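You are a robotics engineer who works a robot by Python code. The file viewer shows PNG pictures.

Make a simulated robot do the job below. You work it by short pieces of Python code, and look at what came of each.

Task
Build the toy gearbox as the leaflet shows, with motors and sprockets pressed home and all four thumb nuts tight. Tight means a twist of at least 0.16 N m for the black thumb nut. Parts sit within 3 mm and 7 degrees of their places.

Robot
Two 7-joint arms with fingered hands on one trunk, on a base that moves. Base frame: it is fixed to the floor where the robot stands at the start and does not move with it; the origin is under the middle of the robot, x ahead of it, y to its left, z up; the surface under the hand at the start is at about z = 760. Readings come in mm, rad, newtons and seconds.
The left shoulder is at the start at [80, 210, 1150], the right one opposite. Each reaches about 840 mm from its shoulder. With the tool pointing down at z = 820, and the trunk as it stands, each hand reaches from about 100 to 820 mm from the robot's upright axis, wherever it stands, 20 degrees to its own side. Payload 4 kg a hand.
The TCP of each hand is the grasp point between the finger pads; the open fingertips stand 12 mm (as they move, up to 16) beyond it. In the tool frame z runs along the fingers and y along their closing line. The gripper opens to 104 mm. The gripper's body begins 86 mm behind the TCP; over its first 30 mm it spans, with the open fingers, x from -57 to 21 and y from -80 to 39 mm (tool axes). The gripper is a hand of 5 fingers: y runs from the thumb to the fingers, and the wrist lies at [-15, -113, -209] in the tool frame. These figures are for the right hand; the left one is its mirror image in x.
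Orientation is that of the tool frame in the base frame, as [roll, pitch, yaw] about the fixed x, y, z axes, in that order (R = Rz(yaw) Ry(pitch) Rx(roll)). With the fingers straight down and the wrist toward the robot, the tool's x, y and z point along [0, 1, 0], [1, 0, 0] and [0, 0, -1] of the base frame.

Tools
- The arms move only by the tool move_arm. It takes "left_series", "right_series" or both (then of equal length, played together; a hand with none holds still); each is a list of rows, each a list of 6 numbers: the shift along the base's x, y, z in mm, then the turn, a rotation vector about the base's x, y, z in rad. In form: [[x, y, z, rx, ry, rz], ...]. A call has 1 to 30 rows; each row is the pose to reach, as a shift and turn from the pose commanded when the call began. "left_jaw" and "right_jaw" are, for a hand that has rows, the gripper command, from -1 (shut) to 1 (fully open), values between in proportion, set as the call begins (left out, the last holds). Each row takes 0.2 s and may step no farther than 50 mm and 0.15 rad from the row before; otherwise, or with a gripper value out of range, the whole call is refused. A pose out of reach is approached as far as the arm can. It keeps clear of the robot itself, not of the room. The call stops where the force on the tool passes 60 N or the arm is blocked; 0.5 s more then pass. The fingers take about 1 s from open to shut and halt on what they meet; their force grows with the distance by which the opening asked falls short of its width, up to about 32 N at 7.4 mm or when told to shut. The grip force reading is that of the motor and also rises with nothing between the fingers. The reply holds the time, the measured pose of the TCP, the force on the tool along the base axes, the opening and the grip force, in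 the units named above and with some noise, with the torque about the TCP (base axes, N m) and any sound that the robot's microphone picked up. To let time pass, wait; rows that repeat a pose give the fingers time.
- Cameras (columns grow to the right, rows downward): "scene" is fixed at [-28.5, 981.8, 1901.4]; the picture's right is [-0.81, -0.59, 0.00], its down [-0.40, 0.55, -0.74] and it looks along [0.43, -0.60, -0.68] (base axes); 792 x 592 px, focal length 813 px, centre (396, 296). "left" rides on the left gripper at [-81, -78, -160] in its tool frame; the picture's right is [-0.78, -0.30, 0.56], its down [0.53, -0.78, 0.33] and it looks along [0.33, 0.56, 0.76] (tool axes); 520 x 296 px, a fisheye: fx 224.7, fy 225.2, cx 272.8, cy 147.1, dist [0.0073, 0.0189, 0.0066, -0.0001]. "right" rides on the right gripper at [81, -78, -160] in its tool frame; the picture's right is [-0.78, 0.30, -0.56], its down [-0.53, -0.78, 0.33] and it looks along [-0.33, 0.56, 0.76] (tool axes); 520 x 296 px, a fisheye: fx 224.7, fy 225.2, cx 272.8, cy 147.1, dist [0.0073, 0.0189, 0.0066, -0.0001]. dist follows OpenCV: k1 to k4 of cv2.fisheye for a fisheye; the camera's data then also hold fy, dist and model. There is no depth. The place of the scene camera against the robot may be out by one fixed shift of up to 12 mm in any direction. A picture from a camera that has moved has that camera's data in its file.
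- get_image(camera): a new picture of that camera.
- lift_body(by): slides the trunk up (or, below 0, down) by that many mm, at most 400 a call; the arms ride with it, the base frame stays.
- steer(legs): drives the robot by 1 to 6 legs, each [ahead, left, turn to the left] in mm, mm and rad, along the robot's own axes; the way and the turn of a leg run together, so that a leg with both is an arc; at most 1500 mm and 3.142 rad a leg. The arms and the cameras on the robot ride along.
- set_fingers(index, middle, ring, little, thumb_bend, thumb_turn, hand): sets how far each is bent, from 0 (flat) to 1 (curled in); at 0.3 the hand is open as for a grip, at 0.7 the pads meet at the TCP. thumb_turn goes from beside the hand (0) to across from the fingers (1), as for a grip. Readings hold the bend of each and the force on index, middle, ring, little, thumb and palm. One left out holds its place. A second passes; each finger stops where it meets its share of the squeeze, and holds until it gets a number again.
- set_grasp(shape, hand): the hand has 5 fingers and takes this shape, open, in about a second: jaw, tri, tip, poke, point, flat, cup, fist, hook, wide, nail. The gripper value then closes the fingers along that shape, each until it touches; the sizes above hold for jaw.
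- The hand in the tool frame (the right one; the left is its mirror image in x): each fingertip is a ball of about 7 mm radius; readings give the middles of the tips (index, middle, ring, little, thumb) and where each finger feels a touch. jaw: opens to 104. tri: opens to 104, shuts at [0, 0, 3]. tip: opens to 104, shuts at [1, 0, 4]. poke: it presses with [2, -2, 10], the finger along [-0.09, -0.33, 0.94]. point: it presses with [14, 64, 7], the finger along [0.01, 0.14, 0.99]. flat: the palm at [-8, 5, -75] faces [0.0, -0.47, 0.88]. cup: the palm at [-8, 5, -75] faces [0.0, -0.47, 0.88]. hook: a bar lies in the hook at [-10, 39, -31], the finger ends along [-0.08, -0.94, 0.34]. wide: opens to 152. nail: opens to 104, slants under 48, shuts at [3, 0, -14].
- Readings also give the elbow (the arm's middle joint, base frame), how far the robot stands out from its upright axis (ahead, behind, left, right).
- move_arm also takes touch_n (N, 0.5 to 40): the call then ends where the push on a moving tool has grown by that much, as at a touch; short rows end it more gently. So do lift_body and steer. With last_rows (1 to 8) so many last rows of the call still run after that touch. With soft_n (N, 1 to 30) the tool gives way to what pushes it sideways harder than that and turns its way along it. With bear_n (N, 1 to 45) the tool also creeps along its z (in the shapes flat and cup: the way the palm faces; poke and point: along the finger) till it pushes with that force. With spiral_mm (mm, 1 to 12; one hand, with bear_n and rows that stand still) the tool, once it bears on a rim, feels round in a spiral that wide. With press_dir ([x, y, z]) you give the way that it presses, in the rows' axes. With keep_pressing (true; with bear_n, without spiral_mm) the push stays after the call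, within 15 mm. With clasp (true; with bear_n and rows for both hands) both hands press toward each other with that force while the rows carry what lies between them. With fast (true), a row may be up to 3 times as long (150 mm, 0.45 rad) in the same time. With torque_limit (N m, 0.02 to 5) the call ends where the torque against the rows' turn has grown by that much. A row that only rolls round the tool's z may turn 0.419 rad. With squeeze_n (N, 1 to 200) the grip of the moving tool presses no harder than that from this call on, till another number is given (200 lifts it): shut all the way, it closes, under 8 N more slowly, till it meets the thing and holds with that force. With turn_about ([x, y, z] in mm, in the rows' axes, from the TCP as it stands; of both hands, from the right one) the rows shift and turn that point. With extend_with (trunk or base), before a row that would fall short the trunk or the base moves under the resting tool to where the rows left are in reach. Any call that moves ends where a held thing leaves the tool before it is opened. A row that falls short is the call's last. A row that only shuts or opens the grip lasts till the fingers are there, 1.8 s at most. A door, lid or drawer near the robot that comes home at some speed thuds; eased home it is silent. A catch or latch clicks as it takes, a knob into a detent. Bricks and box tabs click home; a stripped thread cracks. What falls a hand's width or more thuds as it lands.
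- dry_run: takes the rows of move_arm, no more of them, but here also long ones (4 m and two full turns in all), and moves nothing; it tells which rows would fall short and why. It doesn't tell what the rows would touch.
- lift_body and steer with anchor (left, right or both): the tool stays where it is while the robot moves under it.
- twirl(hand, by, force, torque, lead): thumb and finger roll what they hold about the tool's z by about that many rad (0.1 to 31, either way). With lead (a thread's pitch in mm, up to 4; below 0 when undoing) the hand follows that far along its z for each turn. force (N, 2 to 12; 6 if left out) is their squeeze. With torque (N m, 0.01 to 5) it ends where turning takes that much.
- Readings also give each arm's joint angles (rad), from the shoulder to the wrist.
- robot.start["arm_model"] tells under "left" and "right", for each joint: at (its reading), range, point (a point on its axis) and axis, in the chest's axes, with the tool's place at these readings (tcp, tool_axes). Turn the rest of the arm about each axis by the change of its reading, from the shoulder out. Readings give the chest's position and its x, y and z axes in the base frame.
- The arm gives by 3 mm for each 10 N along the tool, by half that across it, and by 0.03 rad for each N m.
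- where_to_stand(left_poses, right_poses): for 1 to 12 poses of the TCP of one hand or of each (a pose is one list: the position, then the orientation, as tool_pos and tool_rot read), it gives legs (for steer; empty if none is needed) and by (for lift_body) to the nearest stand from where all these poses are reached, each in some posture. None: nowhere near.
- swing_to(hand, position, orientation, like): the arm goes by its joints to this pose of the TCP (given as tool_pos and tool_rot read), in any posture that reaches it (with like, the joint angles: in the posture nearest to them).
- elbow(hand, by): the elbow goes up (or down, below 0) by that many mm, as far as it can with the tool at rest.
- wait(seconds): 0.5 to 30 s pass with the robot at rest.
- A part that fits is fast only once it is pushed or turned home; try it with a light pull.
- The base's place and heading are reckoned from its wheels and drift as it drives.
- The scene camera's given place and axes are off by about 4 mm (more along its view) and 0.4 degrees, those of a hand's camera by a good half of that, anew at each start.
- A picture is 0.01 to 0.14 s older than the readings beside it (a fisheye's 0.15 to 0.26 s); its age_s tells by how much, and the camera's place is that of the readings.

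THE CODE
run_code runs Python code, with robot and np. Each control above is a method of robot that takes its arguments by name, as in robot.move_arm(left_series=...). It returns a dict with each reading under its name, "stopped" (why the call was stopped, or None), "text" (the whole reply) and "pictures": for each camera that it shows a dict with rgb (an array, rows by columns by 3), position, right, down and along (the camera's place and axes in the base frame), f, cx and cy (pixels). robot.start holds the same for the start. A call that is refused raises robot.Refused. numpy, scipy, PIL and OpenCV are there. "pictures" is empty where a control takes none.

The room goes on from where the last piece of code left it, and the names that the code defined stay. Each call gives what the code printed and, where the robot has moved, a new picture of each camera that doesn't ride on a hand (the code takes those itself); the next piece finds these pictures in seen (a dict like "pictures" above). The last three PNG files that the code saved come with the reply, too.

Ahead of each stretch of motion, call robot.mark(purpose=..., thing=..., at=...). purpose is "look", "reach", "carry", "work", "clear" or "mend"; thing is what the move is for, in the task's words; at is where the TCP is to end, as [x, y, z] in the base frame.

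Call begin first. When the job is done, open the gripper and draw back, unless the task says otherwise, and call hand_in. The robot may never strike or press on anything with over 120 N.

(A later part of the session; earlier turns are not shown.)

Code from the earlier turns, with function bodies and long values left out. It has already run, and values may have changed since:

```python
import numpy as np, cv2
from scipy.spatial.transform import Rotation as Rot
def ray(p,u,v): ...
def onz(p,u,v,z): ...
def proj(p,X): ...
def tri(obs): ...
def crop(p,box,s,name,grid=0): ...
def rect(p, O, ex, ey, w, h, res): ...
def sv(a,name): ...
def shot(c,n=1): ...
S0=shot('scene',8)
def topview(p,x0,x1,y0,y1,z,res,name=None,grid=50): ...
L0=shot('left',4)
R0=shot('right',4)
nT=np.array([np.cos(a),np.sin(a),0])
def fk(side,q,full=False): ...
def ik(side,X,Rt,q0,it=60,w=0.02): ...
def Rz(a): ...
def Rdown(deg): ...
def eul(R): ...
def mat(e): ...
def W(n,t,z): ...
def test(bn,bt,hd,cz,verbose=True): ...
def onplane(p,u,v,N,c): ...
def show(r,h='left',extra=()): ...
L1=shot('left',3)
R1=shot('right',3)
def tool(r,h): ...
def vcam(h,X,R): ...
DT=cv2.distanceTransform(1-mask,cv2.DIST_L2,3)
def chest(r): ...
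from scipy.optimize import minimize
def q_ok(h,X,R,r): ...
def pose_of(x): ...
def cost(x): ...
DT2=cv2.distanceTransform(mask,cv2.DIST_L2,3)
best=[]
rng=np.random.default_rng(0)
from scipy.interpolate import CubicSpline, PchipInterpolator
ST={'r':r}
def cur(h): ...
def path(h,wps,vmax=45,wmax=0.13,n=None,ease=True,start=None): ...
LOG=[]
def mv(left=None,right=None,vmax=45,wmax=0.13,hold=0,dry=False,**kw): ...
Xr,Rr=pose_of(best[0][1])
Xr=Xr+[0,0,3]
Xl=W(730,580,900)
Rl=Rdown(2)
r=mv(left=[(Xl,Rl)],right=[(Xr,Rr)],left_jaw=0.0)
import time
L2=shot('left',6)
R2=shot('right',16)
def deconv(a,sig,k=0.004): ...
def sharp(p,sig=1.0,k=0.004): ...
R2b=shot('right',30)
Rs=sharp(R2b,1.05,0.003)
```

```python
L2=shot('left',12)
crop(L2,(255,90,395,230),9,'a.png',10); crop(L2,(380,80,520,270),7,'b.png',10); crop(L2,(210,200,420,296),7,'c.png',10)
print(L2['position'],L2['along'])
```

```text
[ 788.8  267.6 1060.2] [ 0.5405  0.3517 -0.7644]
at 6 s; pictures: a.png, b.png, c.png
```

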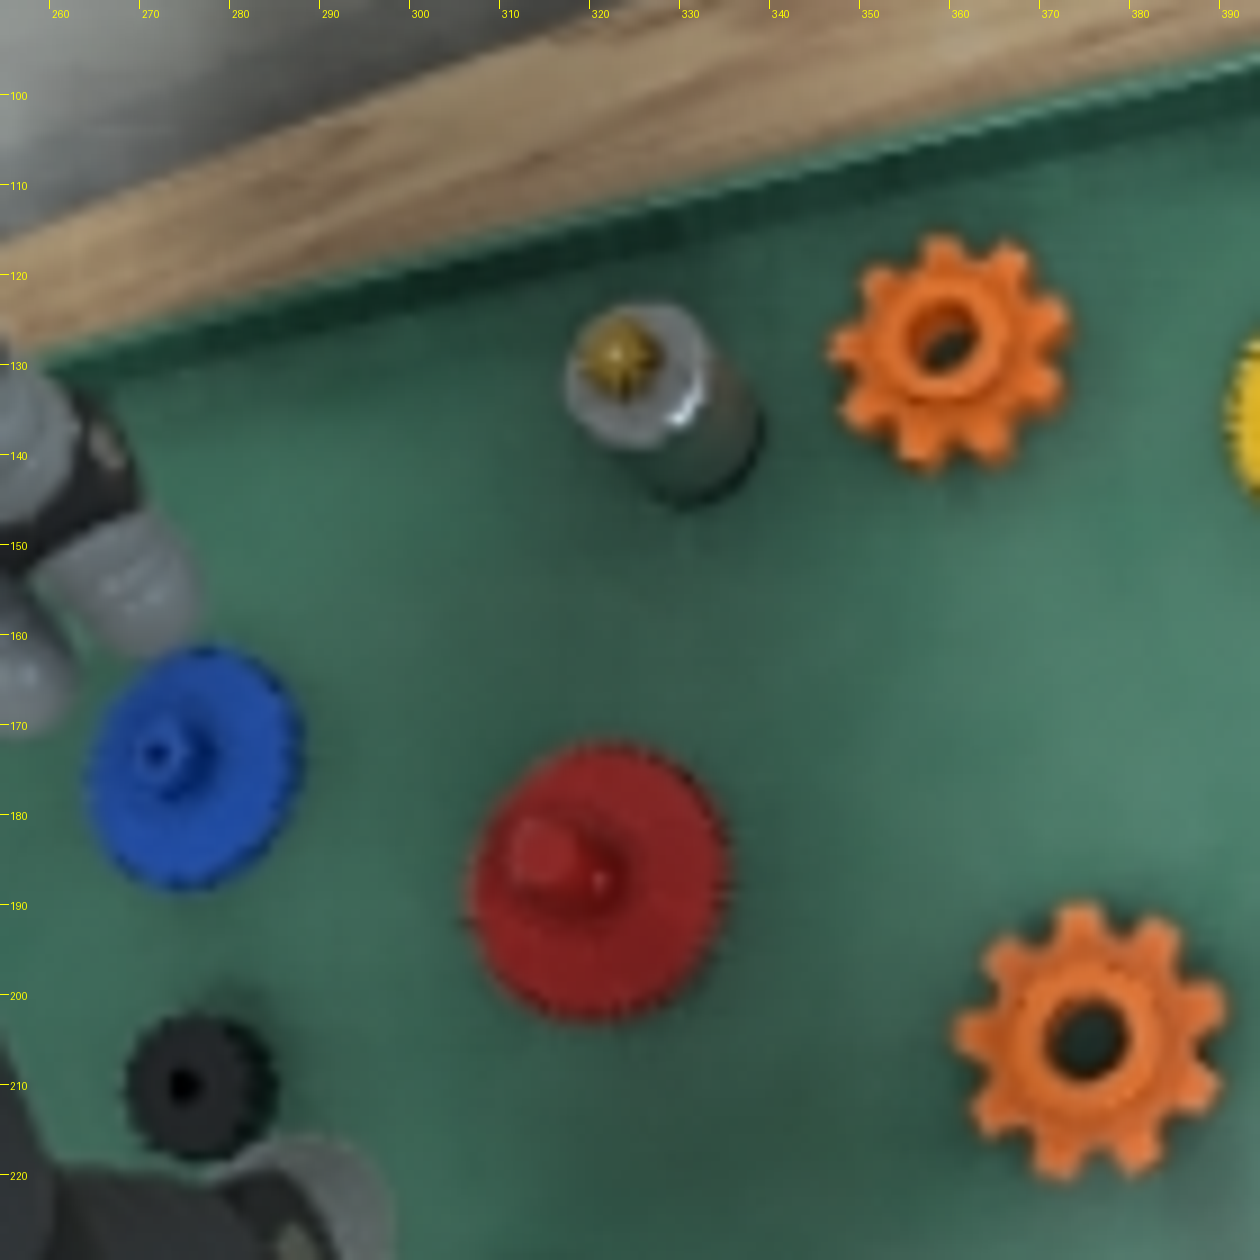

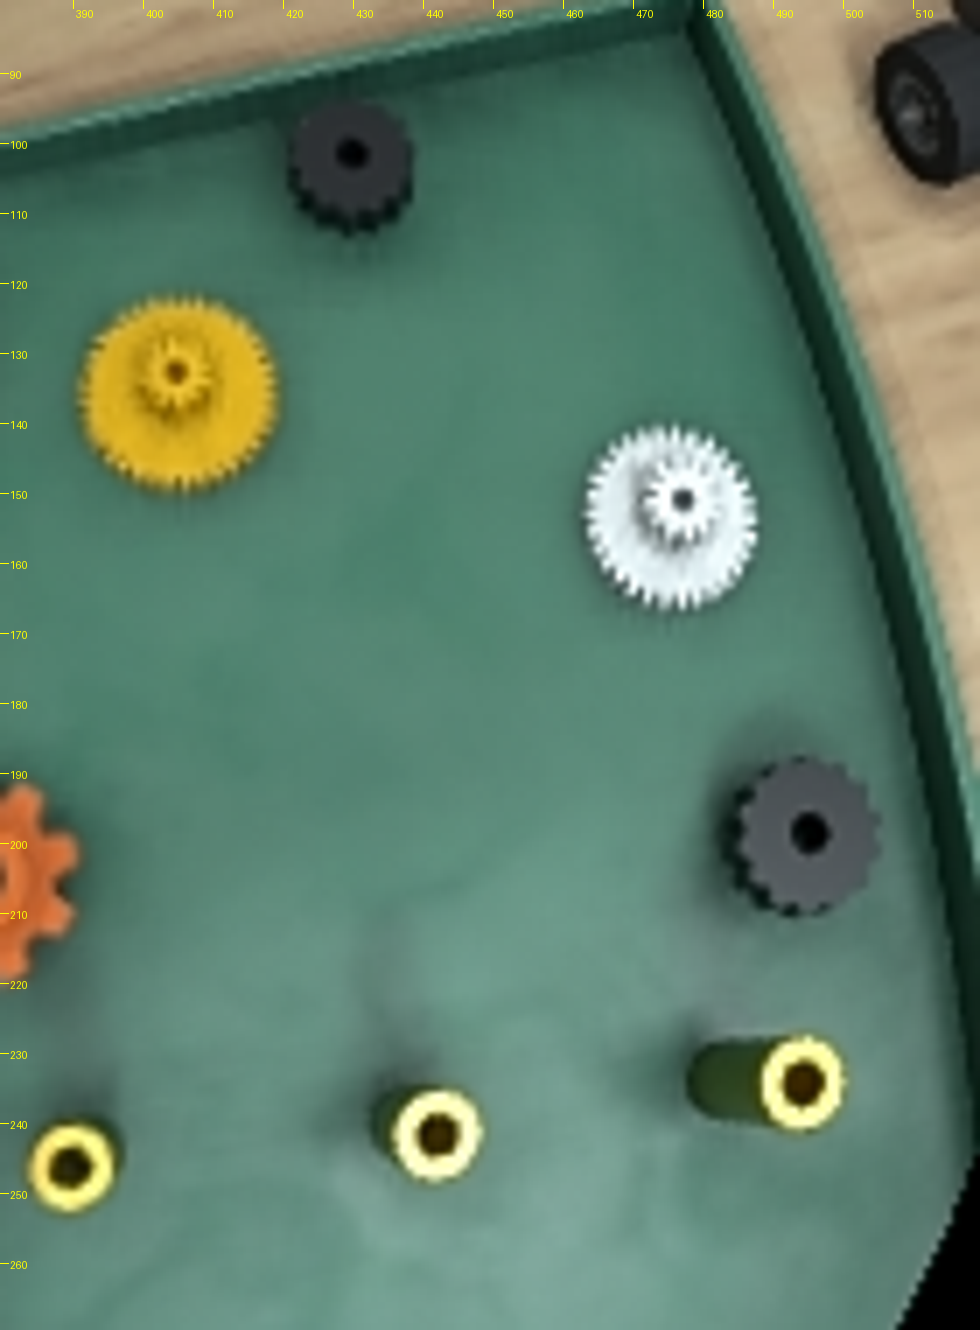

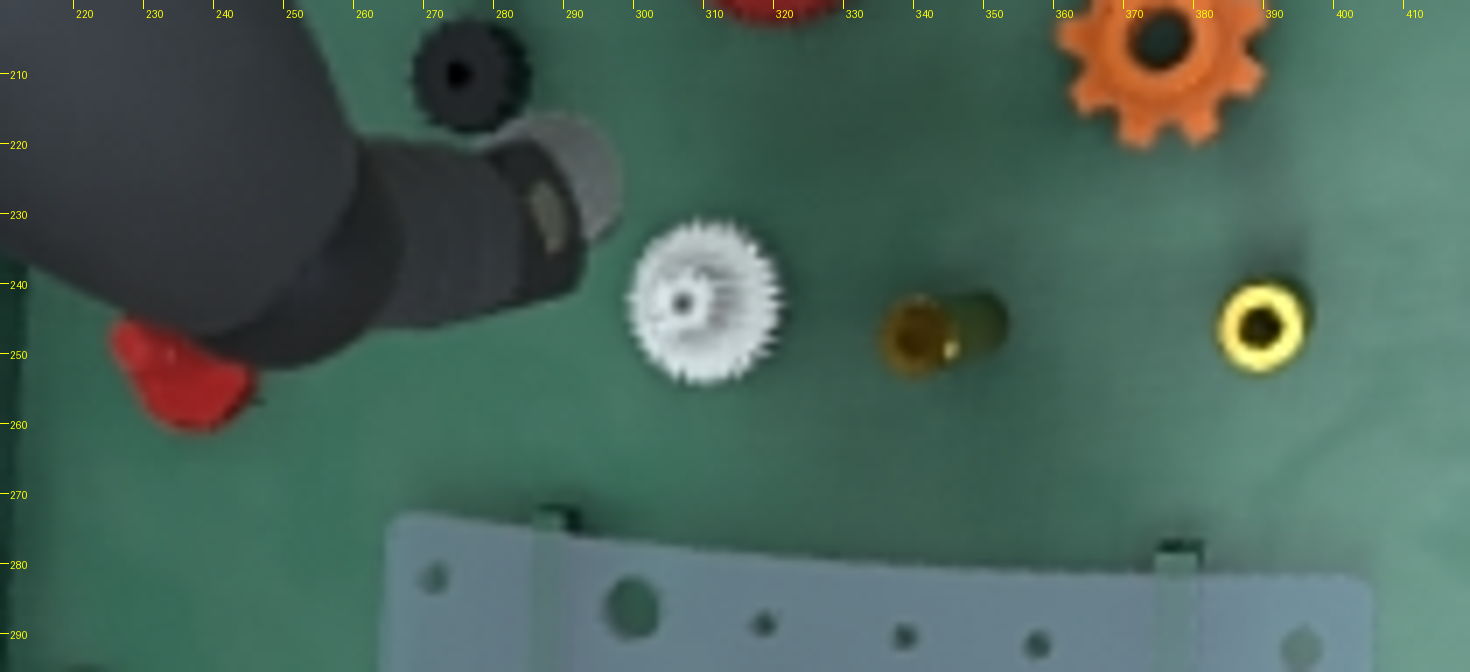

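```python
from scipy.optimize import least_squares
from scipy.ndimage import map_coordinates
def samp(p,uv):
    uv=np.asarray(uv); return np.stack([map_coordinates(p['rgb'][...,c],[uv[...,1],uv[...,0]],order=1,mode='nearest') for c in range(3)],-1)
def circ(c,r,a): a=np.asarray(a); return np.asarray(c,float)+r*np.stack([np.cos(a),np.sin(a),0*a],-1)
def fitcirc(p,c,r,w=2.5,arc=None,fixr=False,chan=None,it=3,n=72):
    c=np.array(c,float)
    a=np.linspace(0,2*np.pi,n,endpoint=False) if arc is None else np.radians(np.linspace(arc[0],arc[1],n))
    for _ in range(it):
        rr=np.arange(-w,w+1e-6,0.1)+r
        X=c+rr[None,:,None]*np.stack([np.cos(a),np.sin(a),0*a],-1)[:,None,:]
        I=samp(p,proj(p,X))
        from scipy.ndimage import gaussian_filter1d
        if chan is None: g=np.linalg.norm(gaussian_filter1d(I,4,axis=1,order=1,mode='nearest'),axis=2)
        else: g=np.maximum(0,-gaussian_filter1d(I@np.array(chan,float),4,axis=1,order=1,mode='nearest'))
        gm=g.max(1); g2=np.maximum(g-0.5*gm[:,None],0)
        k=g.argmax(1); win=np.abs(np.arange(len(rr))[None]-k[:,None])<12; g2=g2*win
        re=(g2*rr).sum(1)/(g2.sum(1)+1e-9); ok=gm>0.3*np.median(gm)
        P=c[:2]+re[:,None]*np.stack([np.cos(a),np.sin(a)],-1)
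        o=least_squares(lambda x:(np.linalg.norm(P[ok]-x[:2],axis=1)-(r if fixr else x[2])),[c[0],c[1],r],loss='soft_l1',f_scale=0.3)
        c[:2]=o.x[:2]; r=r if fixr else o.x[2]
    return c,r,np.median(np.abs(o.fun))
def blob(p,u,v,rad=2.2,sign=-1):
    for _ in range(5):
        du,dv=np.meshgrid(np.arange(-rad,rad+.01,.25),np.arange(-rad,rad+.01,.25)); m=np.hypot(du,dv)<=rad
        I=sign*samp(p,np.stack([u+du,v+dv],-1)).mean(-1); t=(np.percentile(I[m],30)+I[m].max())/2; w=np.maximum(I-t,0)*m
        u+=(w*du).sum()/w.sum(); v+=(w*dv).sum()/w.sum()
    return u,v
def hgt(p,u,v,xy):
    d=ray(p,u,v); o=p['position']; s=(np.array(xy[:2])-o[:2])@d[:2]/(d[:2]@d[:2]); X=o+s*d
    return round(X[2],1),round(float(np.linalg.norm(X[:2]-xy[:2])),2)
for k,(u,v,r0,hu,hv) in dict(blueA=(276.2,174.9,21,272,173.1),redA=(321,187.3,22,315,184.2),yelB=(405,135.5,19,404.6,132.5),whiteA=(475.3,153.2,16,477,150.7),whiteB=(310.2,242.4,16,307,242.7)).items():
    c,rr,e=fitcirc(L2,onz(L2,u,v,765),r0)
    h=blob(L2,hu,hv) if k!='redA' else (hu,hv)
    print(k,c.round(1),round(rr,2),round(e,2),hgt(L2,*h,c))
# scene vs left
obs={'sp1':((304.3,334.3),(494.2,234.2)),'sp2':((278.4,345.6),(442,241.5)),'sp3':((251.6,357),(389.6,246.2)),'sp4':((224,368.6),(340.4,247.5)),
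'nutA':((303.7,329.3),(495.2,198.4)),'nutB':((250.6,299.8),(429.8,101.2)),'nutC':((161.3,383.6),(274.8,210)),'blueA':((145.9,366.8),(272,173.1)),'yelB':((238.3,318.5),(404.6,132.5)),
'whiteA':((286.3,314.7),(477,150.7)),'whiteB':((197.4,388.4),(307,242.7)),'motorA':((183.2,323.8),(323.2,128.8)),'sprA':((233.2,354.5),(375.2,204.7)),'redA':((189.2,355.5),(315,184.2)),
'trayFR':((281.3,280.6),(481,73))}
for k,(a_,b_) in obs.items():
    X,e=tri([(S0,*a_),(L2,*b_)]); print(k,X.round(1),e)
```

```text
blueA [949.5 415.1 765. ] 21.73 0.45 (np.float64(774.1), 0.49)
redA [893.1 352.5 765. ] 22.17 0.32 (np.float64(786.7), 0.63)
yelB [896.9 214.4 765. ] 18.85 0.32 (np.float64(774.2), 0.01)
whiteA [825.4 147.6 765. ] 16.04 0.42 (np.float64(773.7), 0.07)
whiteB [826.8 396.8 765. ] 15.97 0.28 (np.float64(774.2), 0.08)
sp1 [743.6 198.8 810.2] [array([ 3., -2.]), array([-6.8,  0.7])]
sp2 [764.3 248.1 806.1] [array([ 3.4, -1.2]), array([-6.4, -0.7])]
sp3 [785.4 298.9 803.4] [array([ 3.4, -0.3]), array([-5.3, -1.7])]
sp4 [806.6 350.3 802. ] [array([3. , 0.4]), array([-4.1, -2.1])]
nutA [770.8 171.6 785.9] [array([ 2.9, -2.1]), array([-6. ,  1.1])]
nutB [919.4 164.  773.9] [array([ 3.2, -0.5]), array([-4.7, -0.3])]
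nutC [894.4 431.3 775.5] [array([1.8, 0.9]), array([-1.8, -1.5])]
blueA [953.7 418.1 771.4] [array([1.1, 0.8]), array([-1.2, -1.1])]
yelB [903.5 217.6 770.2] [array([3.1, 0.1]), array([-4.3, -1.3])]
whiteA [827.3 158.4 782.9] [array([ 3. , -1.9]), array([-5.7,  1.2])]
whiteB [831.1 399.5 775.7] [array([2.8, 0.7]), array([-3.1, -2. ])]
motorA [962.3 309.3 791.9] [array([1.7, 1.1]), array([-2. , -1.8])]
sprA [839.4 297.1 773.7] [array([3.3, 0.2]), array([-4.5, -1.8])]
redA [898.9 355.5 782.4] [array([1.9, 0.8]), array([-2.3, -1.7])]
trayFR [898.8  91.9 792.9] [array([ 2.9, -3.3]), array([-5.5,  4.1])]
at 6 s; pictures: none, as the robot has not moved
```

```python
crop(L1,(190,170,380,296),8,'a.png',10); crop(L1,(400,0,520,280),5,'b.png',10); crop(sharp(R1,1.0,0.01),(155,185,285,270),11,'c.png',10)
```

```text
at 6 s; pictures: a.png, b.png, c.png
```

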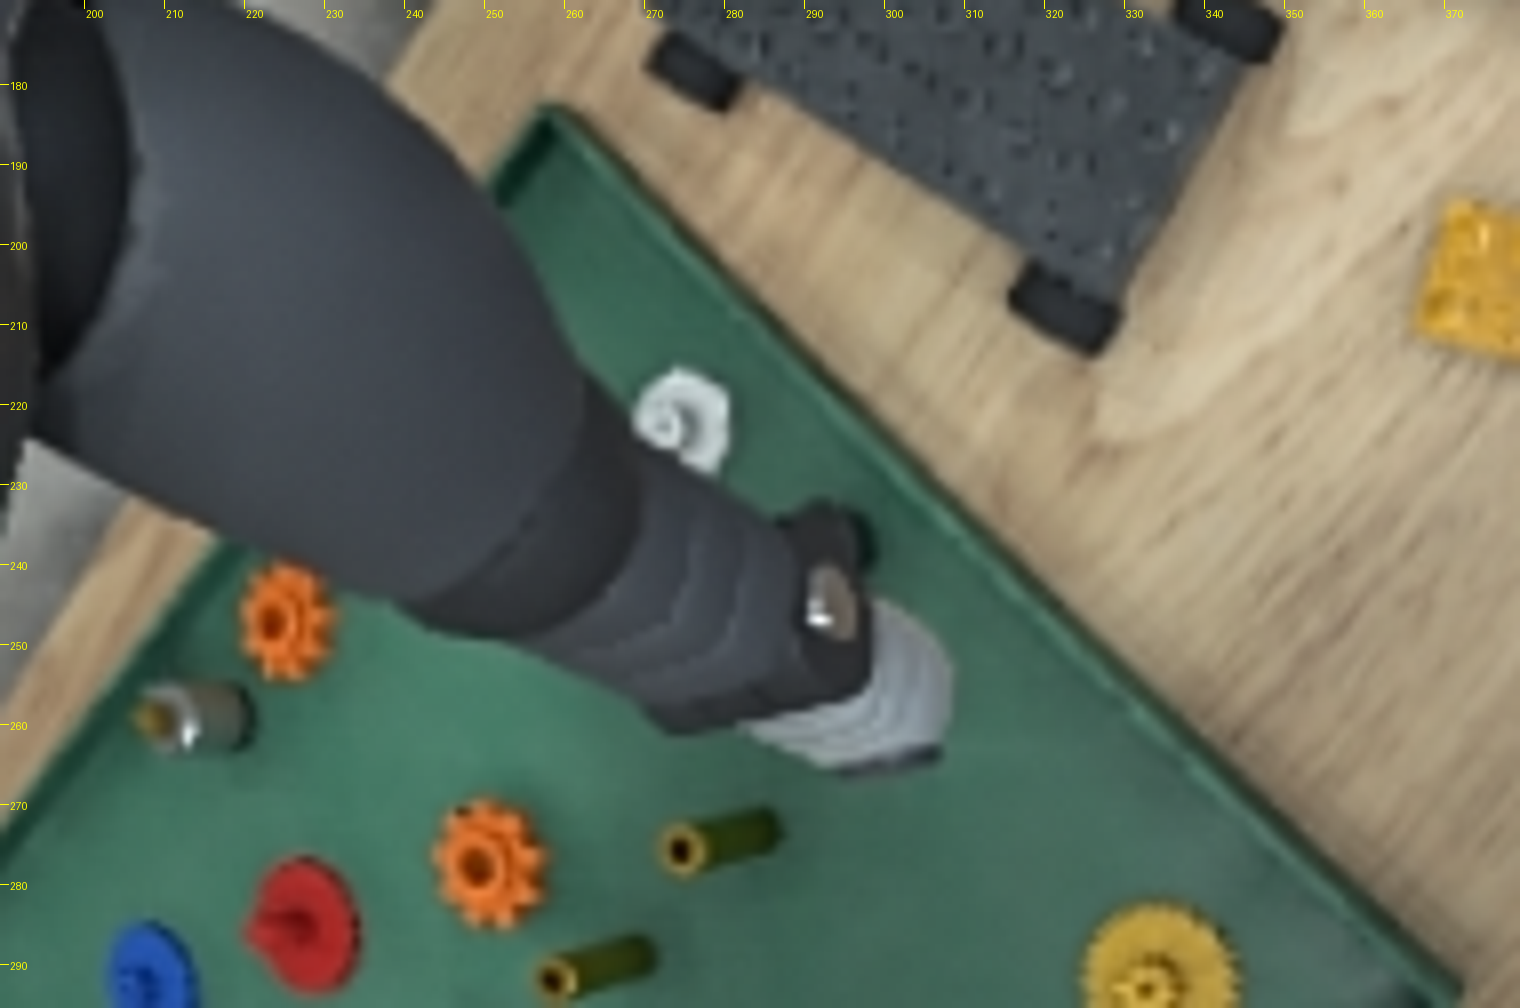

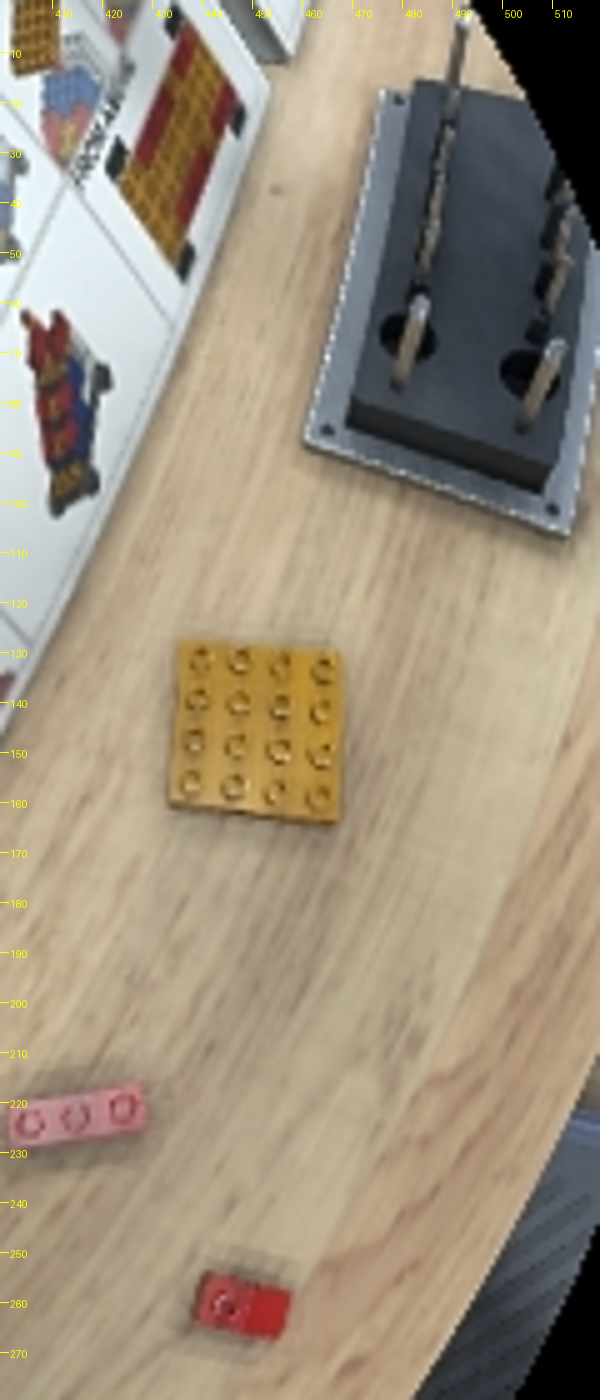

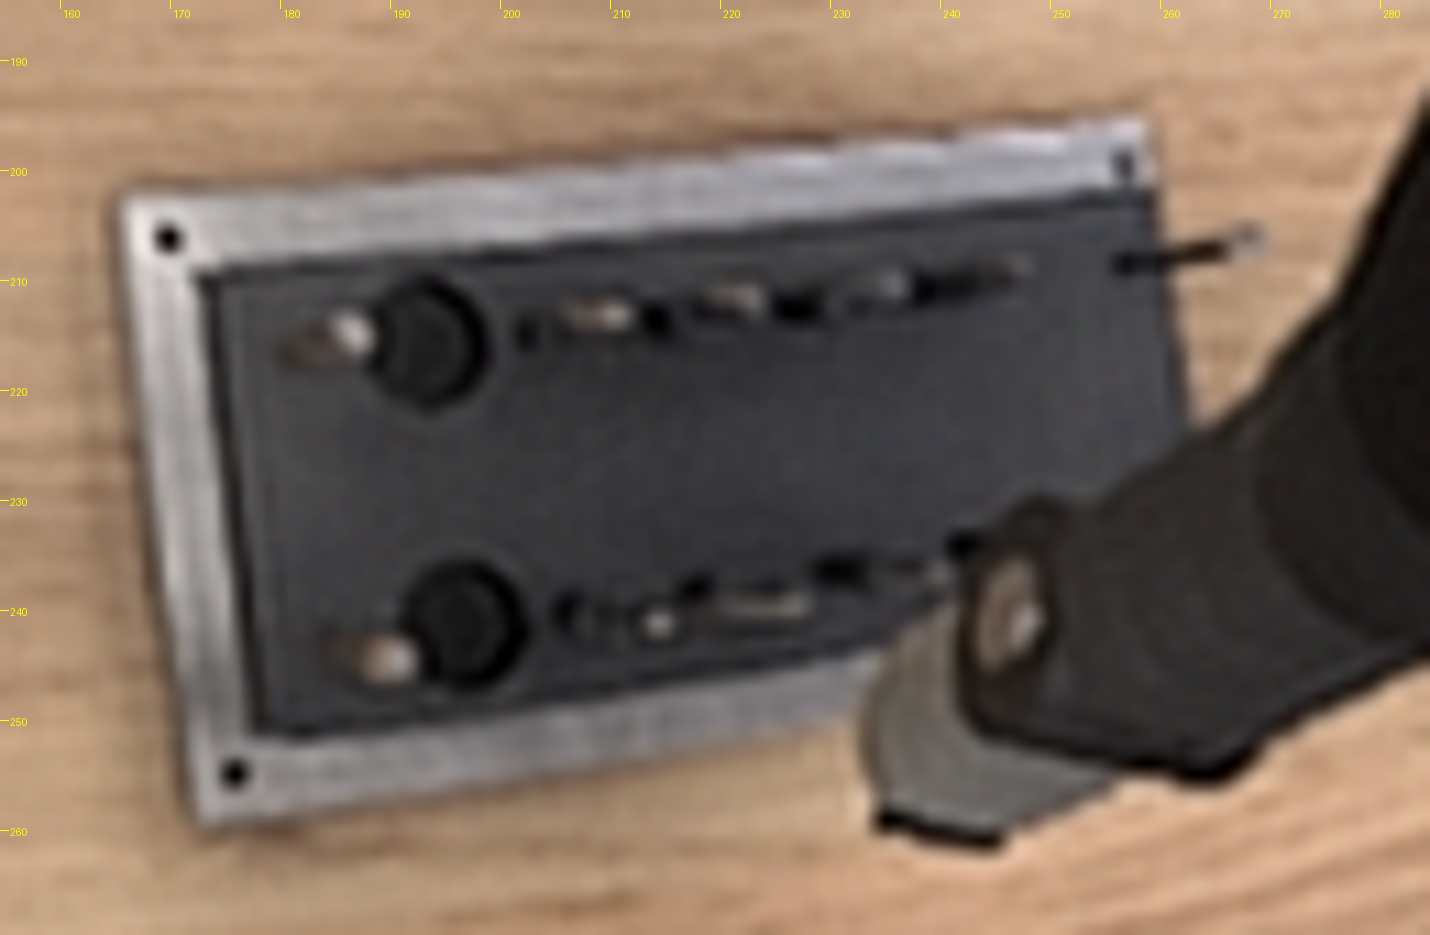

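```python
crop(L0,(215,20,375,150),9,'a.png',10); crop(sharp(R0,1.0,0.01),(40,0,215,135),8,'b.png',10)
```

```text
at 6 s; pictures: a.png, b.png
```

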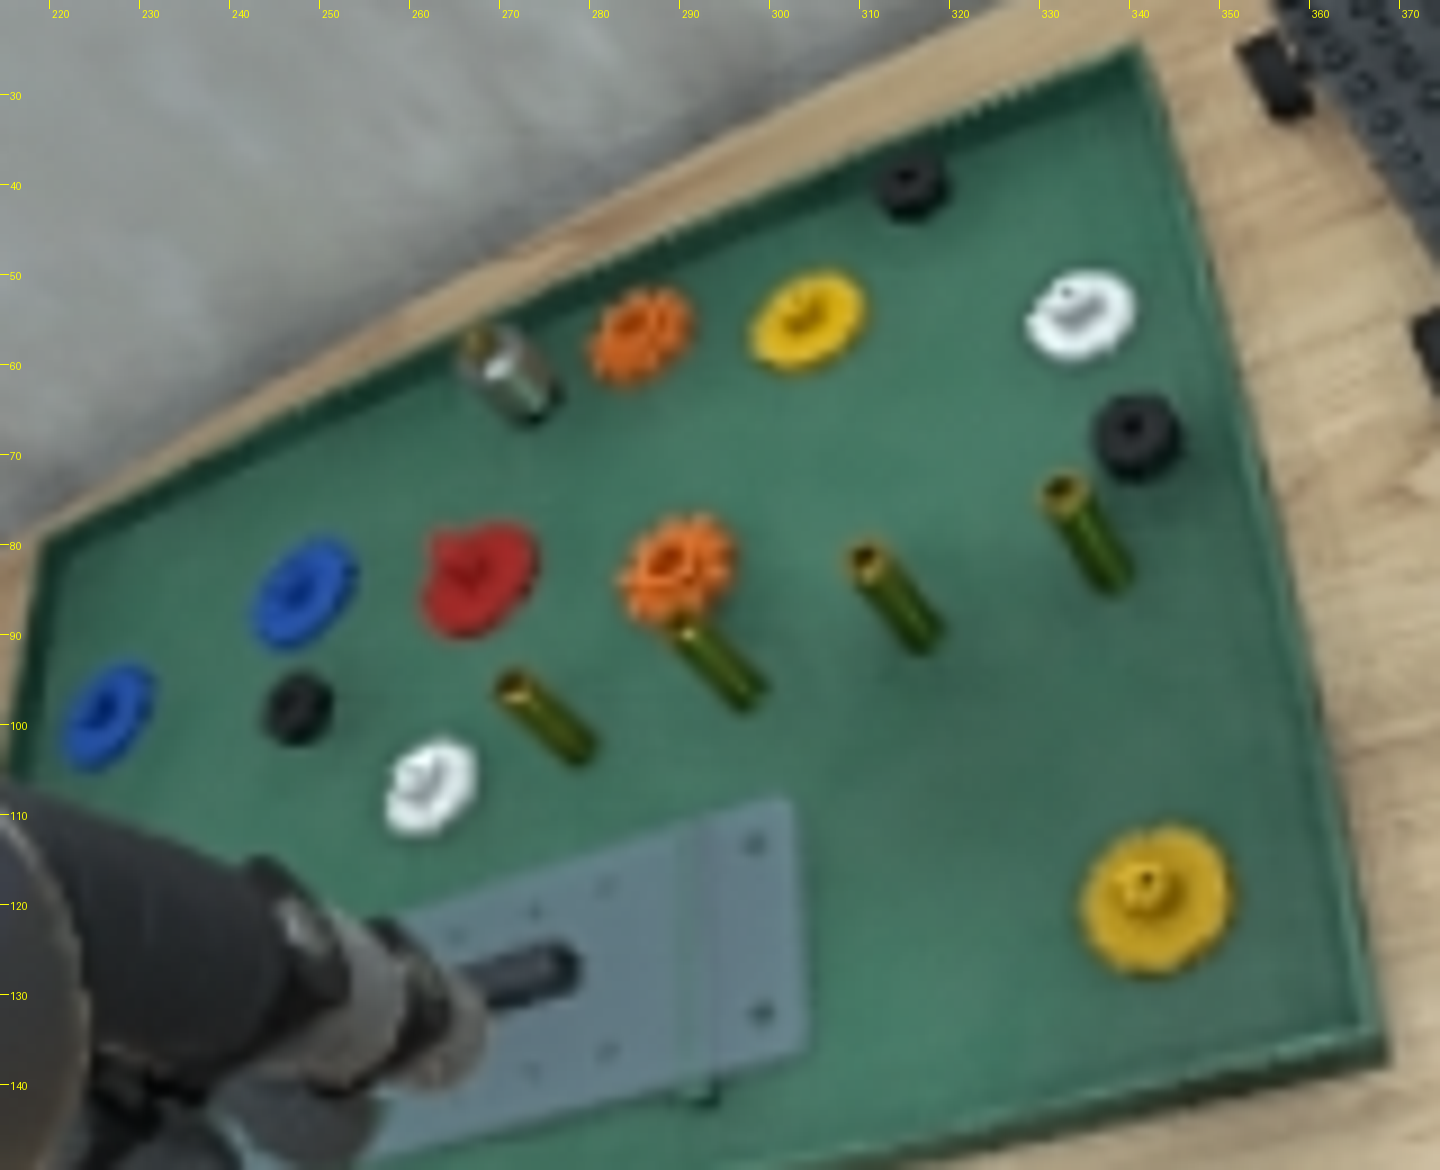

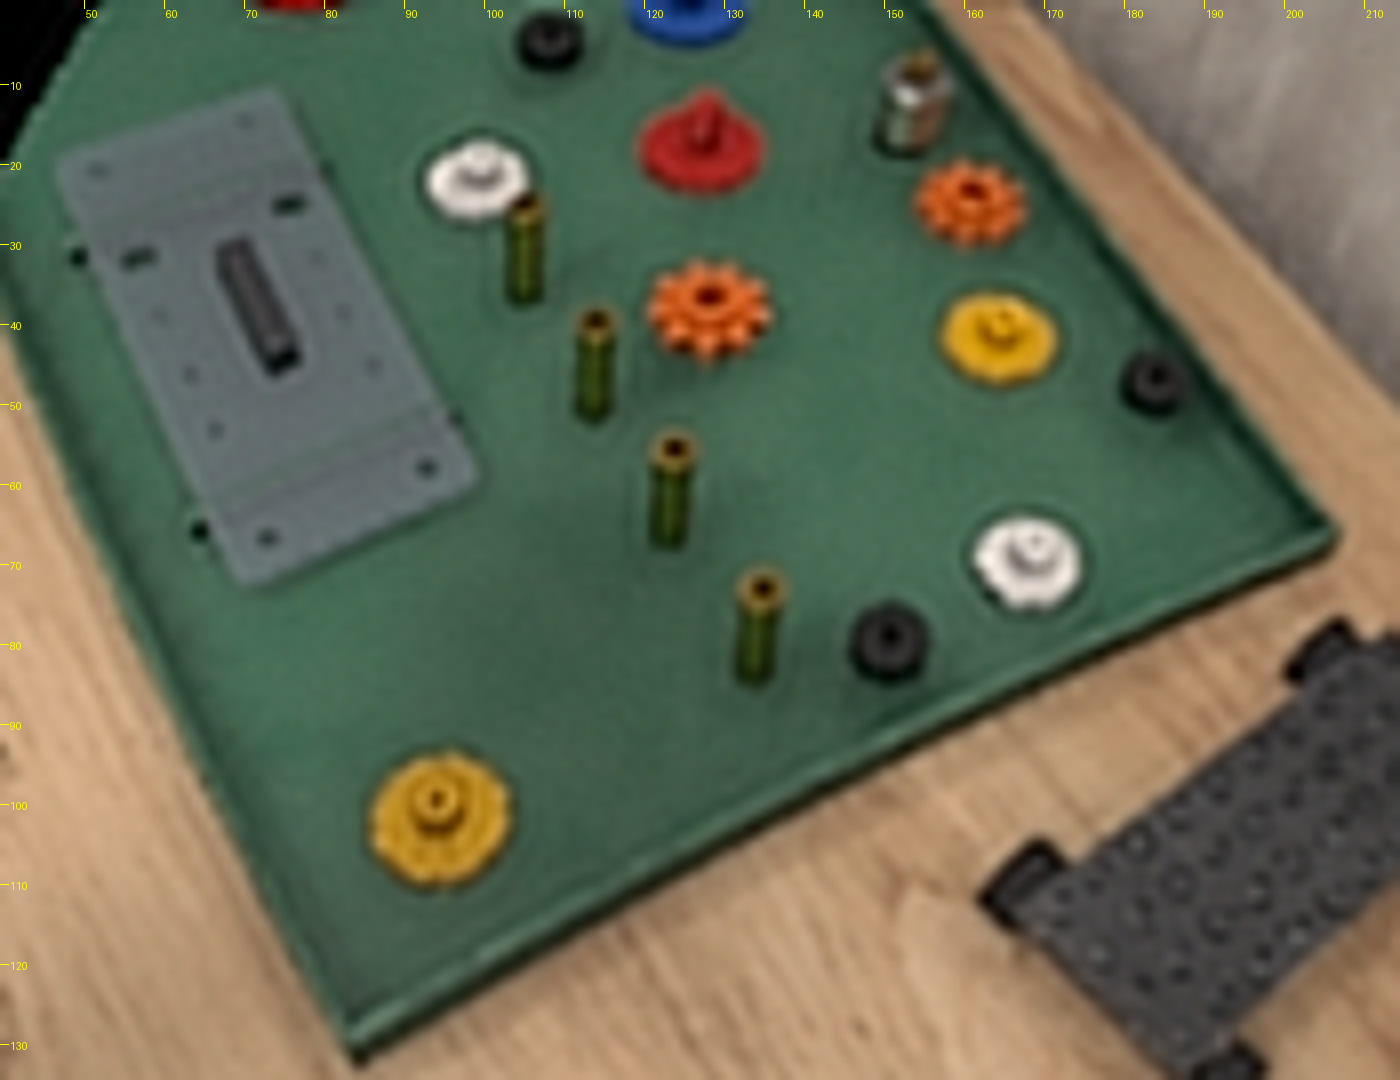

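```python
from scipy.sparse import lil_matrix
VIEWS={'S0':(S0,'scene',0),'L0':(L0,'left',0),'R0':(R0,'right',0),'L1':(L1,'left',1),'R1':(R1,'right',1),'L2':(L2,'left',1)}
OBS={}
def ob(view,refine=False,**kw):
    for k,uv in kw.items():
        if refine: uv=blob(VIEWS[view][0],*uv,rad=refine)
        OBS.setdefault(k,{})[view]=tuple(uv)
ob('S0',1.6,sp1=(304.3,334.3),sp2=(278.4,345.6),sp3=(251.6,357),sp4=(224,368.6),nutA=(303.7,329.3),nutB=(250.6,299.8),nutC=(161.3,383.6),nutD=(135,477.5),blueB=(100,392),blueA=(145.9,366.8),yelB=(238.3,318.5),yelA=(330,377.3),
   cvFR=(269,385.8),cvNR=(281.3,403),cvFL=(182.3,424),cvNL=(193,444),scrFL=(520,284.2),scrNL=(554.2,308),cvbF=(206,413),cvbN=(217.5,432.5),cvs1=(246.5,395.5),cvs2=(234.2,400.6),cvs3=(220.2,407.5),knot2=(544.3,250.8),knot1=(312.2,439.8))
ob('S0',whiteA=(286.3,314.7),whiteB=(197.4,388.4),motorA=(183.2,323.8),motorB=(94.6,408.8),sprA=(233.2,354.5),sprB=(206,323.3),redA=(189.2,355.5),redB=(129.2,422),postFL=(537.3,260.8),postNL=(556,272.3),pocF=(542.6,274.2),pocN=(561,286.4))
ob('L2',2.2,sp1=(494.2,234.2),sp2=(442,241.5),sp3=(389.6,246.2),sp4=(340.4,247.5),nutA=(495.2,198.4),nutB=(429.8,101.2),nutC=(274.8,210),blueA=(272,173.1),yelB=(404.6,132.5),whiteA=(477,150.7),whiteB=(307,242.7),cvFL=(271.5,282),cvs3=(318.7,288.6),cvs2=(338.7,290.4),cvs1=(357.6,291.5))
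ob('L2',motorA=(323,128.7),sprA=(375.2,204.7),sprB=(359.2,126.8),redA=(315,184.2),cvbF=(299.8,286.3),cvFR=(395.4,292))
ob('L1',1.6,sp2=(274.5,275.5),sp3=(258.3,291.8),yelA=(332.7,293),whiteA=(272.3,222.3),scrFL=(465,85.3),scrNL=(510,101.3),scrFR=(479.5,19.3),knot2=(455,37.3))
ob('L1',motorA=(207.8,259.1),sprA=(249,277.7),sprB=(223.3,247),redA=(221.6,285.6),pocF=(481.2,66.7),pocN=(505.6,74.2),postFL=(483.8,59.2),postNL=(511,67.8),postFR=(493,3))
ob('L0',1.6,sp1=(332.6,74),sp2=(310.7,81.4),sp4=(271.4,95.6),nutA=(340.2,67),nutB=(315.2,39),yelA=(342,117.2),whiteA=(333,52),cvFR=(298.4,113.2),cvNR=(299.1,132),knot1=(309.5,171.5))
ob('L0',motorA=(267.6,56.6),sprA=(288.8,81.8),sprB=(284.8,55.6),redA=(263.6,79.6))
ob('R0',1.6,sp1=(134.7,72.8),sp2=(123.7,55.4),sp3=(113.8,39.5),nutA=(150.6,79),nutB=(184.1,46.2),yelA=(94,99.3),cvFR=(92.7,57.8),cvNR=(72.8,66.6),cvFL=(70.1,14.6),cvNL=(51.6,20.6),cvs1=(86.1,45),cvs2=(82.3,38.5))
ob('R0',sprA=(128.2,36.4),sprB=(161,23.3),cvbF=(75.5,25),cvbN=(56.7,31.6),scrFL=(239,271))
OBS['scrFL']['R0']=blob(R0,239,271,1.8)
ob('R1',1.8,scrFL=(169.8,206.1),scrNL=(175.9,254.8),scrFR=(256.7,199.3))
ob('R1',pocF=(193.2,215.5),pocN=(196.5,241.2),postFL=(186.8,214.6),postNL=(190.8,244.4),postFR=(268.5,206.1))
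SIG={'scene':0.35,'left':0.25,'right':0.35}
CAL={'left':np.zeros(6),'right':np.zeros(6),'scene':np.zeros(6)}; ODO={0:np.zeros(3)}; VD={}; PTS={}
def corr(p,d):
    q=dict(p); R=np.array([p['right'],p['down'],p['along']]).T
    R2_=R@Rot.from_rotvec(d[3:]).as_matrix(); q.update(position=p['position']+R@d[:3],right=R2_[:,0],down=R2_[:,1],along=R2_[:,2]); return q
def odo(p,o):
    q=dict(p); R=Rz(o[2]); q.update(position=R@p['position']+[o[0],o[1],0],right=R@p['right'],down=R@p['down'],along=R@p['along']); return q
def V(name):
    p,c,e=VIEWS[name]; q=corr(p,CAL[c]+VD.get(name,0)); return odo(q,ODO[e]) if e in ODO else q
def BA(extra=None,verbose=True,vs=(0.3,0.0012)):
    names=[k for k in OBS if len(OBS[k])>=2]; vn=list(VIEWS); ek=list(ODO)
    for k in names:
        if k not in PTS: PTS[k]=tri([(V(v),*uv) for v,uv in OBS[k].items()])[0]
    x0=np.r_[np.concatenate([CAL[c] for c in CAL]),np.concatenate([ODO[e] for e in ek]),np.concatenate([VD.get(v,np.zeros(6)) for v in vn]),np.concatenate([PTS[k] for k in names])]
    byv={v:[(k,OBS[k][v]) for k in names if v in OBS[k]] for v in vn}
    def un(x):
        i=0
        for c in CAL: CAL[c]=x[i:i+6].copy(); i+=6
        for e in ek: ODO[e]=x[i:i+3].copy(); i+=3
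        for v in vn: VD[v]=x[i:i+6].copy(); i+=6
        for k in names: PTS[k]=x[i:i+3].copy(); i+=3
    def f(x):
        un(x); out=[]
        for v in vn:
            if byv[v]:
                e=(proj(V(v),np.array([PTS[k] for k,_ in byv[v]]))-np.array([uv for _,uv in byv[v]])).ravel()/SIG[VIEWS[v][1]]
                out.append(np.sign(e)*np.sqrt(2*(np.sqrt(1+e*e)-1)+1e-18))
            out.append(VD[v]/np.r_[[vs[0]]*3,[vs[1]]*3])
        for c in CAL: out.append(CAL[c]/(np.r_[[9]*3,[.007]*3] if c=='scene' else np.r_[[2]*3,[.004]*3]))
        for e in ek: out.append(ODO[e]/[6,6,.012])
        if extra: out.append(np.array(extra(PTS),float))
        return np.concatenate(out)
    o=least_squares(f,x0,x_scale='jac',max_nfev=40); un(o.x)
    cov=np.linalg.inv(o.jac.T@o.jac); sd=np.sqrt(np.diag(cov))
    if verbose:
        print('cost',round(o.cost,1))
        for i,c in enumerate(CAL): print(c,CAL[c][:3].round(1),(CAL[c][3:]*1000).round(1),'sd',sd[6*i:6*i+3].round(1),(sd[6*i+3:6*i+6]*1000).round(1))
        print('odo',ODO)
        for v in vn:
            for k,uv in byv[v]:
                e=proj(V(v),PTS[k])-uv
                if np.linalg.norm(e)>0.9: print('  bad',v,k,e.round(1))
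def ex(P):
    o=[]
    for g in (['sp1','sp2','sp3','sp4'],['nutA','nutB','nutC'],['whiteA','whiteB','yelA','yelB','blueA'],['sprA','sprB'],['scrFL','scrNL','scrFR'],['pocF','pocN'],['postFL','postNL','postFR'],['cvFR','cvNR','cvFL','cvNL','cvbF','cvbN','cvs1','cvs2','cvs3'],['knot1','knot2']):
        z=np.array([P[k][2] for k in g]); o+=list((z-z.mean())/0.3)
    return o
BA(ex)
for k,v in PTS.items(): print(k,v.round(1))
```

```text
cost 75.2
left [1.  2.1 1.9] [-0.9  0.4 -4.6] sd [1.3 1.2 1.3] [1.9 2.  2. ]
right [ 2.2  0.9 -2.4] [-0.4 -0.7  1.2] sd [1.6 1.5 1.5] [2.7 2.6 2.3]
scene [ 7.7 -2.   1.7] [ 2.2  3.2 -2.9] sd [3.7 4.3 3.4] [2.8 2.8 2.4]
odo {0: array([ 0.21330224, -1.17538686,  0.00353451])}
  bad S0 cvbF [ 0.3 -1.1]
  bad L0 whiteA [2.4 1.9]
  bad R1 scrFR [-0.1 -5.4]
sp1 [739.1 191.7 806.7]
sp2 [761.  243.2 806.2]
sp3 [780.3 293.  806.4]
sp4 [800.1 345.6 806.6]
nutA [767.4 163.8 781.5]
nutB [909.9 163.5 781.6]
nutC [885.8 424.2 781.6]
blueA [942.2 411.2 780.6]
yelB [893.  216.6 780.6]
yelA [647.7 229.3 780.5]
cvFR [726.1 310.  777.3]
cvNR [679.6 328.4 777.3]
cvFL [787.2 465.7 777.4]
cvNL [740.9 483.9 777.4]
scrFL [ 496.7 -210.7  772.9]
scrNL [ 405.2 -188.6  772.9]
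cvbF [771.3 424.9 777.2]
cvbN [726.8 443.8 777.4]
cvs1 [742.3 351.8 777.5]
cvs2 [751.  374.1 777.5]
cvs3 [760.8 399.  777.4]
knot2 [ 513.2 -348.9  764. ]
knot1 [589.  350.2 764. ]
whiteA [824.2 151.9 780.6]
whiteB [824.3 392.9 780.6]
motorA [947.9 306.3 804.9]
sprA [832.4 292.6 779.4]
sprB [935.2 263.9 779.5]
redA [889.6 350.3 791. ]
postFL [ 471.6 -221.4  843.2]
postNL [ 423.5 -209.7  843.2]
pocF [ 465.6 -244.6  794.1]
pocN [ 417.2 -233.2  794.1]
scrFR [ 449.5 -404.8  772.9]
postFR [ 432.3 -379.5  843.1]
at 6 s; pictures: none, as the robot has not moved
```

```python
del OBS['scrFR']['R1'], OBS['whiteA']['L0']
OBS['scrFR']['R1']=(256.7,199.3)
BA(ex)
G0=(PTS['postNL']+PTS['postFR'])/2; print(G0,PTS['postFL'],PTS['postNL'],PTS['postFR'],PTS['scrFR']-PTS['scrFL'])
gy=-14.0
aG=Rz(np.radians(gy))@[1,0,0]; bG=Rz(np.radians(gy))@[0,1,0]
def GP(a,b,z): return np.r_[(G0+a*aG+b*bG)[:2],z]
SPH=np.array([(0,30,0,15),(0,-30,0,15),(20,35,-50,42),(0,-45,-60,25),(18,-10,-100,52),(15,-70,-150,52),(15,-113,-209,62),(-81,-78,-160,25),(-45,-85,-170,20)],float)
def sph(h,X,R):
    s=SPH.copy()
    if h=='right': s[:,0]*=-1
    return X+s[:,:3]@R.T,s[:,3]
LS=[];LR=[]
for a_ in(-25,25):
  for b_,yws in((-84,(-14,-45)),(-40,(-14,-30)),(20,(-14,-30)),(84,(-14,-45))):
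    for z in(815,860,920):
      for yw in yws:
        c_,r_=sph('left',GP(a_,b_,z),Rdown(yw)); LS.append(c_); LR.append(r_)
c_,r_=sph('left',GP(0,0,850),Rdown(-104)); LS.append(c_); LR.append(r_)
LS=np.vstack(LS); LR=np.concatenate(LR)
GPts=np.array([GP(a_,b_,z) for a_ in(-25,25) for b_ in(-90,0,90) for z in(795,865)])
C,Rc=chest(ST['r'])
def pose_of(x): return x[:3],Rot.from_rotvec(x[3:]/300).as_matrix()@Rdown(-50)
def cost2(x,det=False):
    X,R=pose_of(x); c=vcam('right',X,R); uv=proj(c,GPts); pen=0
    for u,v in uv:
        uu,vv=np.clip(u,0,519),np.clip(v,0,295)
        dd=cv2.getRectSubPix(DT,(1,1),(float(uu),float(vv)))[0,0]-np.hypot(u-uu,v-vv)-(cv2.getRectSubPix(DT2,(1,1),(float(uu),float(vv)))[0,0])
        pen+=max(0,4-dd)**2
    s,rr=sph('right',X,R)
    cl=(np.linalg.norm(s[:,None]-LS[None],axis=2)-rr[:,None]-LR[None]).min()
    tb=np.where(s@nT+rr>330,s[:,2]-rr-764,200).min()
    D=c['position']-GP(0,0,825); rg=np.linalg.norm(D); el=np.degrees(np.arcsin(D[2]/rg)); az=np.degrees(np.arctan2(-D@bG,-D@aG))
    q,e,pts=q_ok('right',X,R,ST['r']) if det else (0,0,0)
    pen+=max(0,55-cl)**2+max(0,60-tb)**2+max(0,abs(el-22)-5)**2*4+max(0,abs(az-15)-10)**2*4
    if det: return dict(rg=round(rg),cl=round(cl),tb=round(tb),el=round(el),az=round(az),e=round(e,1),q=q.round(2),elbow=pts[3].round(),X=X.round(),z=R[:,2].round(2),y=R[:,1].round(2))
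    return rg+pen*0.3+0.0003*x[3:]@x[3:]
best2=[]
for k in range(10):
    x0=np.r_[W(380,-380,880)+rng.normal(0,30,3),rng.normal(0,150,3)]
    o=minimize(cost2,x0,method='Nelder-Mead',options=dict(maxfev=1500,initial_simplex=np.vstack([x0,x0+50*np.eye(6)])))
    best2.append((o.fun,o.x))
best2.sort(key=lambda t:t[0])
for f,x in best2[:5]: print(round(f),cost2(x,True))
```

```text
cost 44.1
left [1.  2.  2.2] [-0.8  0.1 -4.8] sd [1.3 1.2 1.3] [1.9 2.  2. ]
right [ 2.   0.6 -2.5] [-1.   0.2  1.7] sd [1.6 1.5 1.5] [2.7 2.6 2.2]
scene [ 6.9 -2.3  1.4] [ 2.   3.6 -2.4] sd [3.7 4.3 3.4] [2.8 2.8 2.4]
odo {0: array([ 0.27216884, -1.80593891,  0.00448985])}
  bad S0 cvbF [ 0.3 -1.1]
[ 428.08452237 -295.03380917  842.76055515] [ 471.85985947 -221.68868393  842.80804415] [ 423.71266249 -209.96602627  842.80647123] [ 432.45638226 -380.10159207  842.71463906] [-4.63225926e+01 -1.93251167e+02  1.60551816e-02]
305 {'rg': 267, 'cl': 54, 'tb': 200, 'el': 24, 'az': 5, 'e': np.float64(0.2), 'q': array([-0.15, -0.23,  0.58,  1.89,  0.6 , -1.14,  0.67]), 'elbow': array([-27.,  62., 861.]), 'X': array([ 241., -262.,  745.]), 'z': array([ 0.7 ,  0.29, -0.65]), 'y': array([ 0.02, -0.92, -0.38])}
305 {'rg': 295, 'cl': 54, 'tb': 59, 'el': 26, 'az': 4, 'e': np.float64(0.1), 'q': array([ 0.11,  0.08,  0.62,  1.77,  0.88, -1.12, -0.6 ]), 'elbow': array([ 48.,   2., 848.]), 'X': array([ 238., -380.,  825.]), 'z': array([ 0.55, -0.1 , -0.83]), 'y': array([ 0.5 , -0.76,  0.42])}
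307 {'rg': 294, 'cl': 54, 'tb': 200, 'el': 27, 'az': 9, 'e': np.float64(0.2), 'q': array([ 0.11,  0.06,  0.62,  1.78,  0.64, -1.39, -0.1 ]), 'elbow': array([ 45.,   6., 848.]), 'X': array([ 213., -326.,  774.]), 'z': array([ 0.51,  0.26, -0.82]), 'y': array([ 0.37, -0.93, -0.06])}
307 {'rg': 294, 'cl': 53, 'tb': 58, 'el': 22, 'az': 4, 'e': np.float64(0.1), 'q': array([ 0.15,  0.1 ,  0.6 ,  1.72,  0.95, -1.13, -0.84]), 'elbow': array([ 52.,  -4., 848.]), 'X': array([ 237., -389.,  823.]), 'z': array([ 0.52, -0.17, -0.84]), 'y': array([ 0.59, -0.64,  0.5 ])}
308 {'rg': 296, 'cl': 54, 'tb': 59, 'el': 21, 'az': 5, 'e': np.float64(0.1), 'q': array([ 0.16,  0.1 ,  0.61,  1.7 ,  0.99, -1.13, -0.89]), 'elbow': array([ 52.,  -5., 849.]), 'X': array([ 236., -392.,  822.]), 'z': array([ 0.53, -0.19, -0.82]), 'y': array([ 0.59, -0.62,  0.52])}
at 6 s; pictures: none, as the robot has not moved
```

```python
Xr,Rr=pose_of(best2[1][1]); Xr=Xr+[0,0,6]
m=PTS['motorA']; Xl=np.r_[m[:2],840]; Rl=Rdown(0)
robot.mark(purpose='reach',thing='first motor',at=[round(m[0]),round(m[1]),797])
r=robot.set_grasp(shape='tip',hand='left'); ST['r']=r; show(r,extra=('fingertips','bend'))
print(mv(left=[(Xl,Rl)],right=[(Xr,Rr)],dry=True)['text'])
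```

```text
stopped: None t 7.1
  tool_pos [862.3, 350.6, 901.2];  tool_rot [-3.139, -0.001, 1.606];  force [0.4, 0.3, -0.2];  wrist_torque [0.0, 0.02, -0.03];  gripper_width 91.7;  grip_force 0.1;  finger forces [0.1, 0.0, 0.0, 0.0, 0.0, 0.0];  elbow [507.8, 435.4, 946.5];  fingertips [[-1.4, 58.1, 1.8], [9.3, -3.0, -44.9], [25.7, -6.7, -53.1], [35.7, -9.2, -56.8], [-0.3, -58.7, 1.5]];  bend [0.32, 0.91, 0.94, 0.93, 0.33, 0.97];
every row is in reach
left fingertips at the last pose, as now bent (base frame): [[1008.0, 304.0, 837.0], [946.0, 314.0, 885.0], [943.0, 330.0, 893.0], [941.0, 341.0, 899.0], [890.0, 305.0, 838.0]]
right fingertips at the last pose, as now bent (base frame): [[271.0, -420.0, 854.0], [260.0, -432.0, 847.0], [247.0, -443.0, 844.0], [225.0, -449.0, 854.0], [208.0, -336.0, 803.0]]
at 7 s; pictures: scene
```

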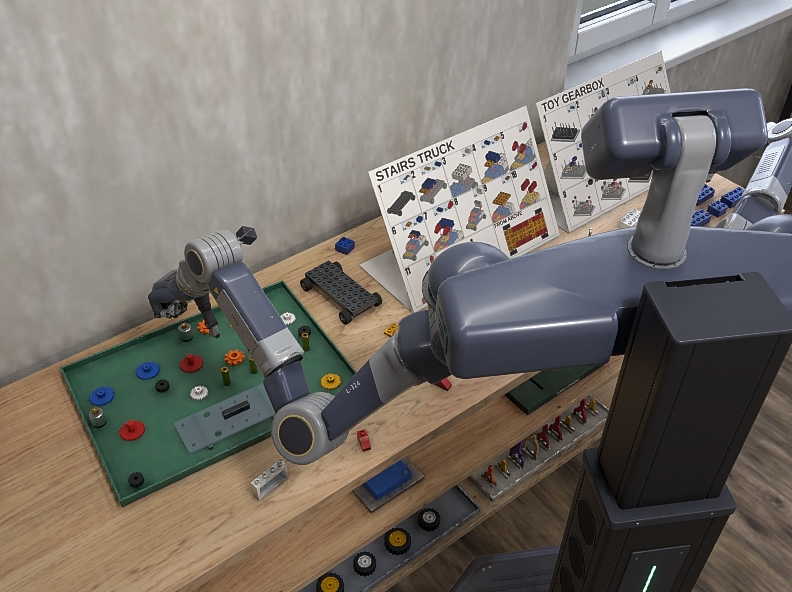

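```python
def snap(name,h='left',n=6):
    time.sleep(0.3); p=shot(h,n); VIEWS[name]=(p,h,1); globals()[name]=p; p['r']=ST['r']; return p
r=mv(left=[(Xl,Rl)],right=[(Xr,Rr)],left_jaw=-0.2)
show(r,extra=('fingertips','joint angles')); show(r,'right')
snap('L3'); snap('R3','right',20)
crop(L3,(0,0,520,296),3,'a.png',20); crop(sharp(R3,1.0,0.005),(0,0,520,296),3,'b.png',20)
```

```text
stopped: None t 11.8
  tool_pos [949.4, 305.1, 838.7];  tool_rot [3.141, -0.002, 1.571];  force [0.8, -0.2, 0.3];  wrist_torque [0.02, 0.01, 0.03];  gripper_width 41.2;  grip_force 0.1;  finger forces [0.0, 0.0, 0.0, 0.0, 0.0, 0.0];  elbow [555.7, 395.3, 969.0];  fingertips [[0.7, 27.0, 4.2], [9.7, -4.4, -47.4], [24.8, -7.1, -56.2], [37.1, -8.3, -61.5], [0.0, -28.5, 2.9]];  joint angles [1.187, 0.976, -0.724, 0.993, 0.454, -1.152, 0.232];
  >> left joints allow a turn about the tool's z of: [1.047, -1.396]
  >> right joints allow a turn about the tool's z of: [4.363, -3.142]
stopped: None t 11.8
  tool_pos [235.7, -379.5, 830.2];  tool_rot [2.68, -0.37, 0.76];  force [-0.5, 0.5, -0.2];  wrist_torque [0.02, 0.01, -0.05];  gripper_width 103.5;  grip_force 0.1;  finger forces [0.0, 0.0, 0.0, 0.0, 0.0, 0.1];  elbow [50.9, -0.9, 848.7];
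  >> left joints allow a turn about the tool's z of: [1.047, -1.396]
  >> right joints allow a turn about the tool's z of: [4.363, -3.142]
at 12 s; pictures: scene, a.png, b.png
```

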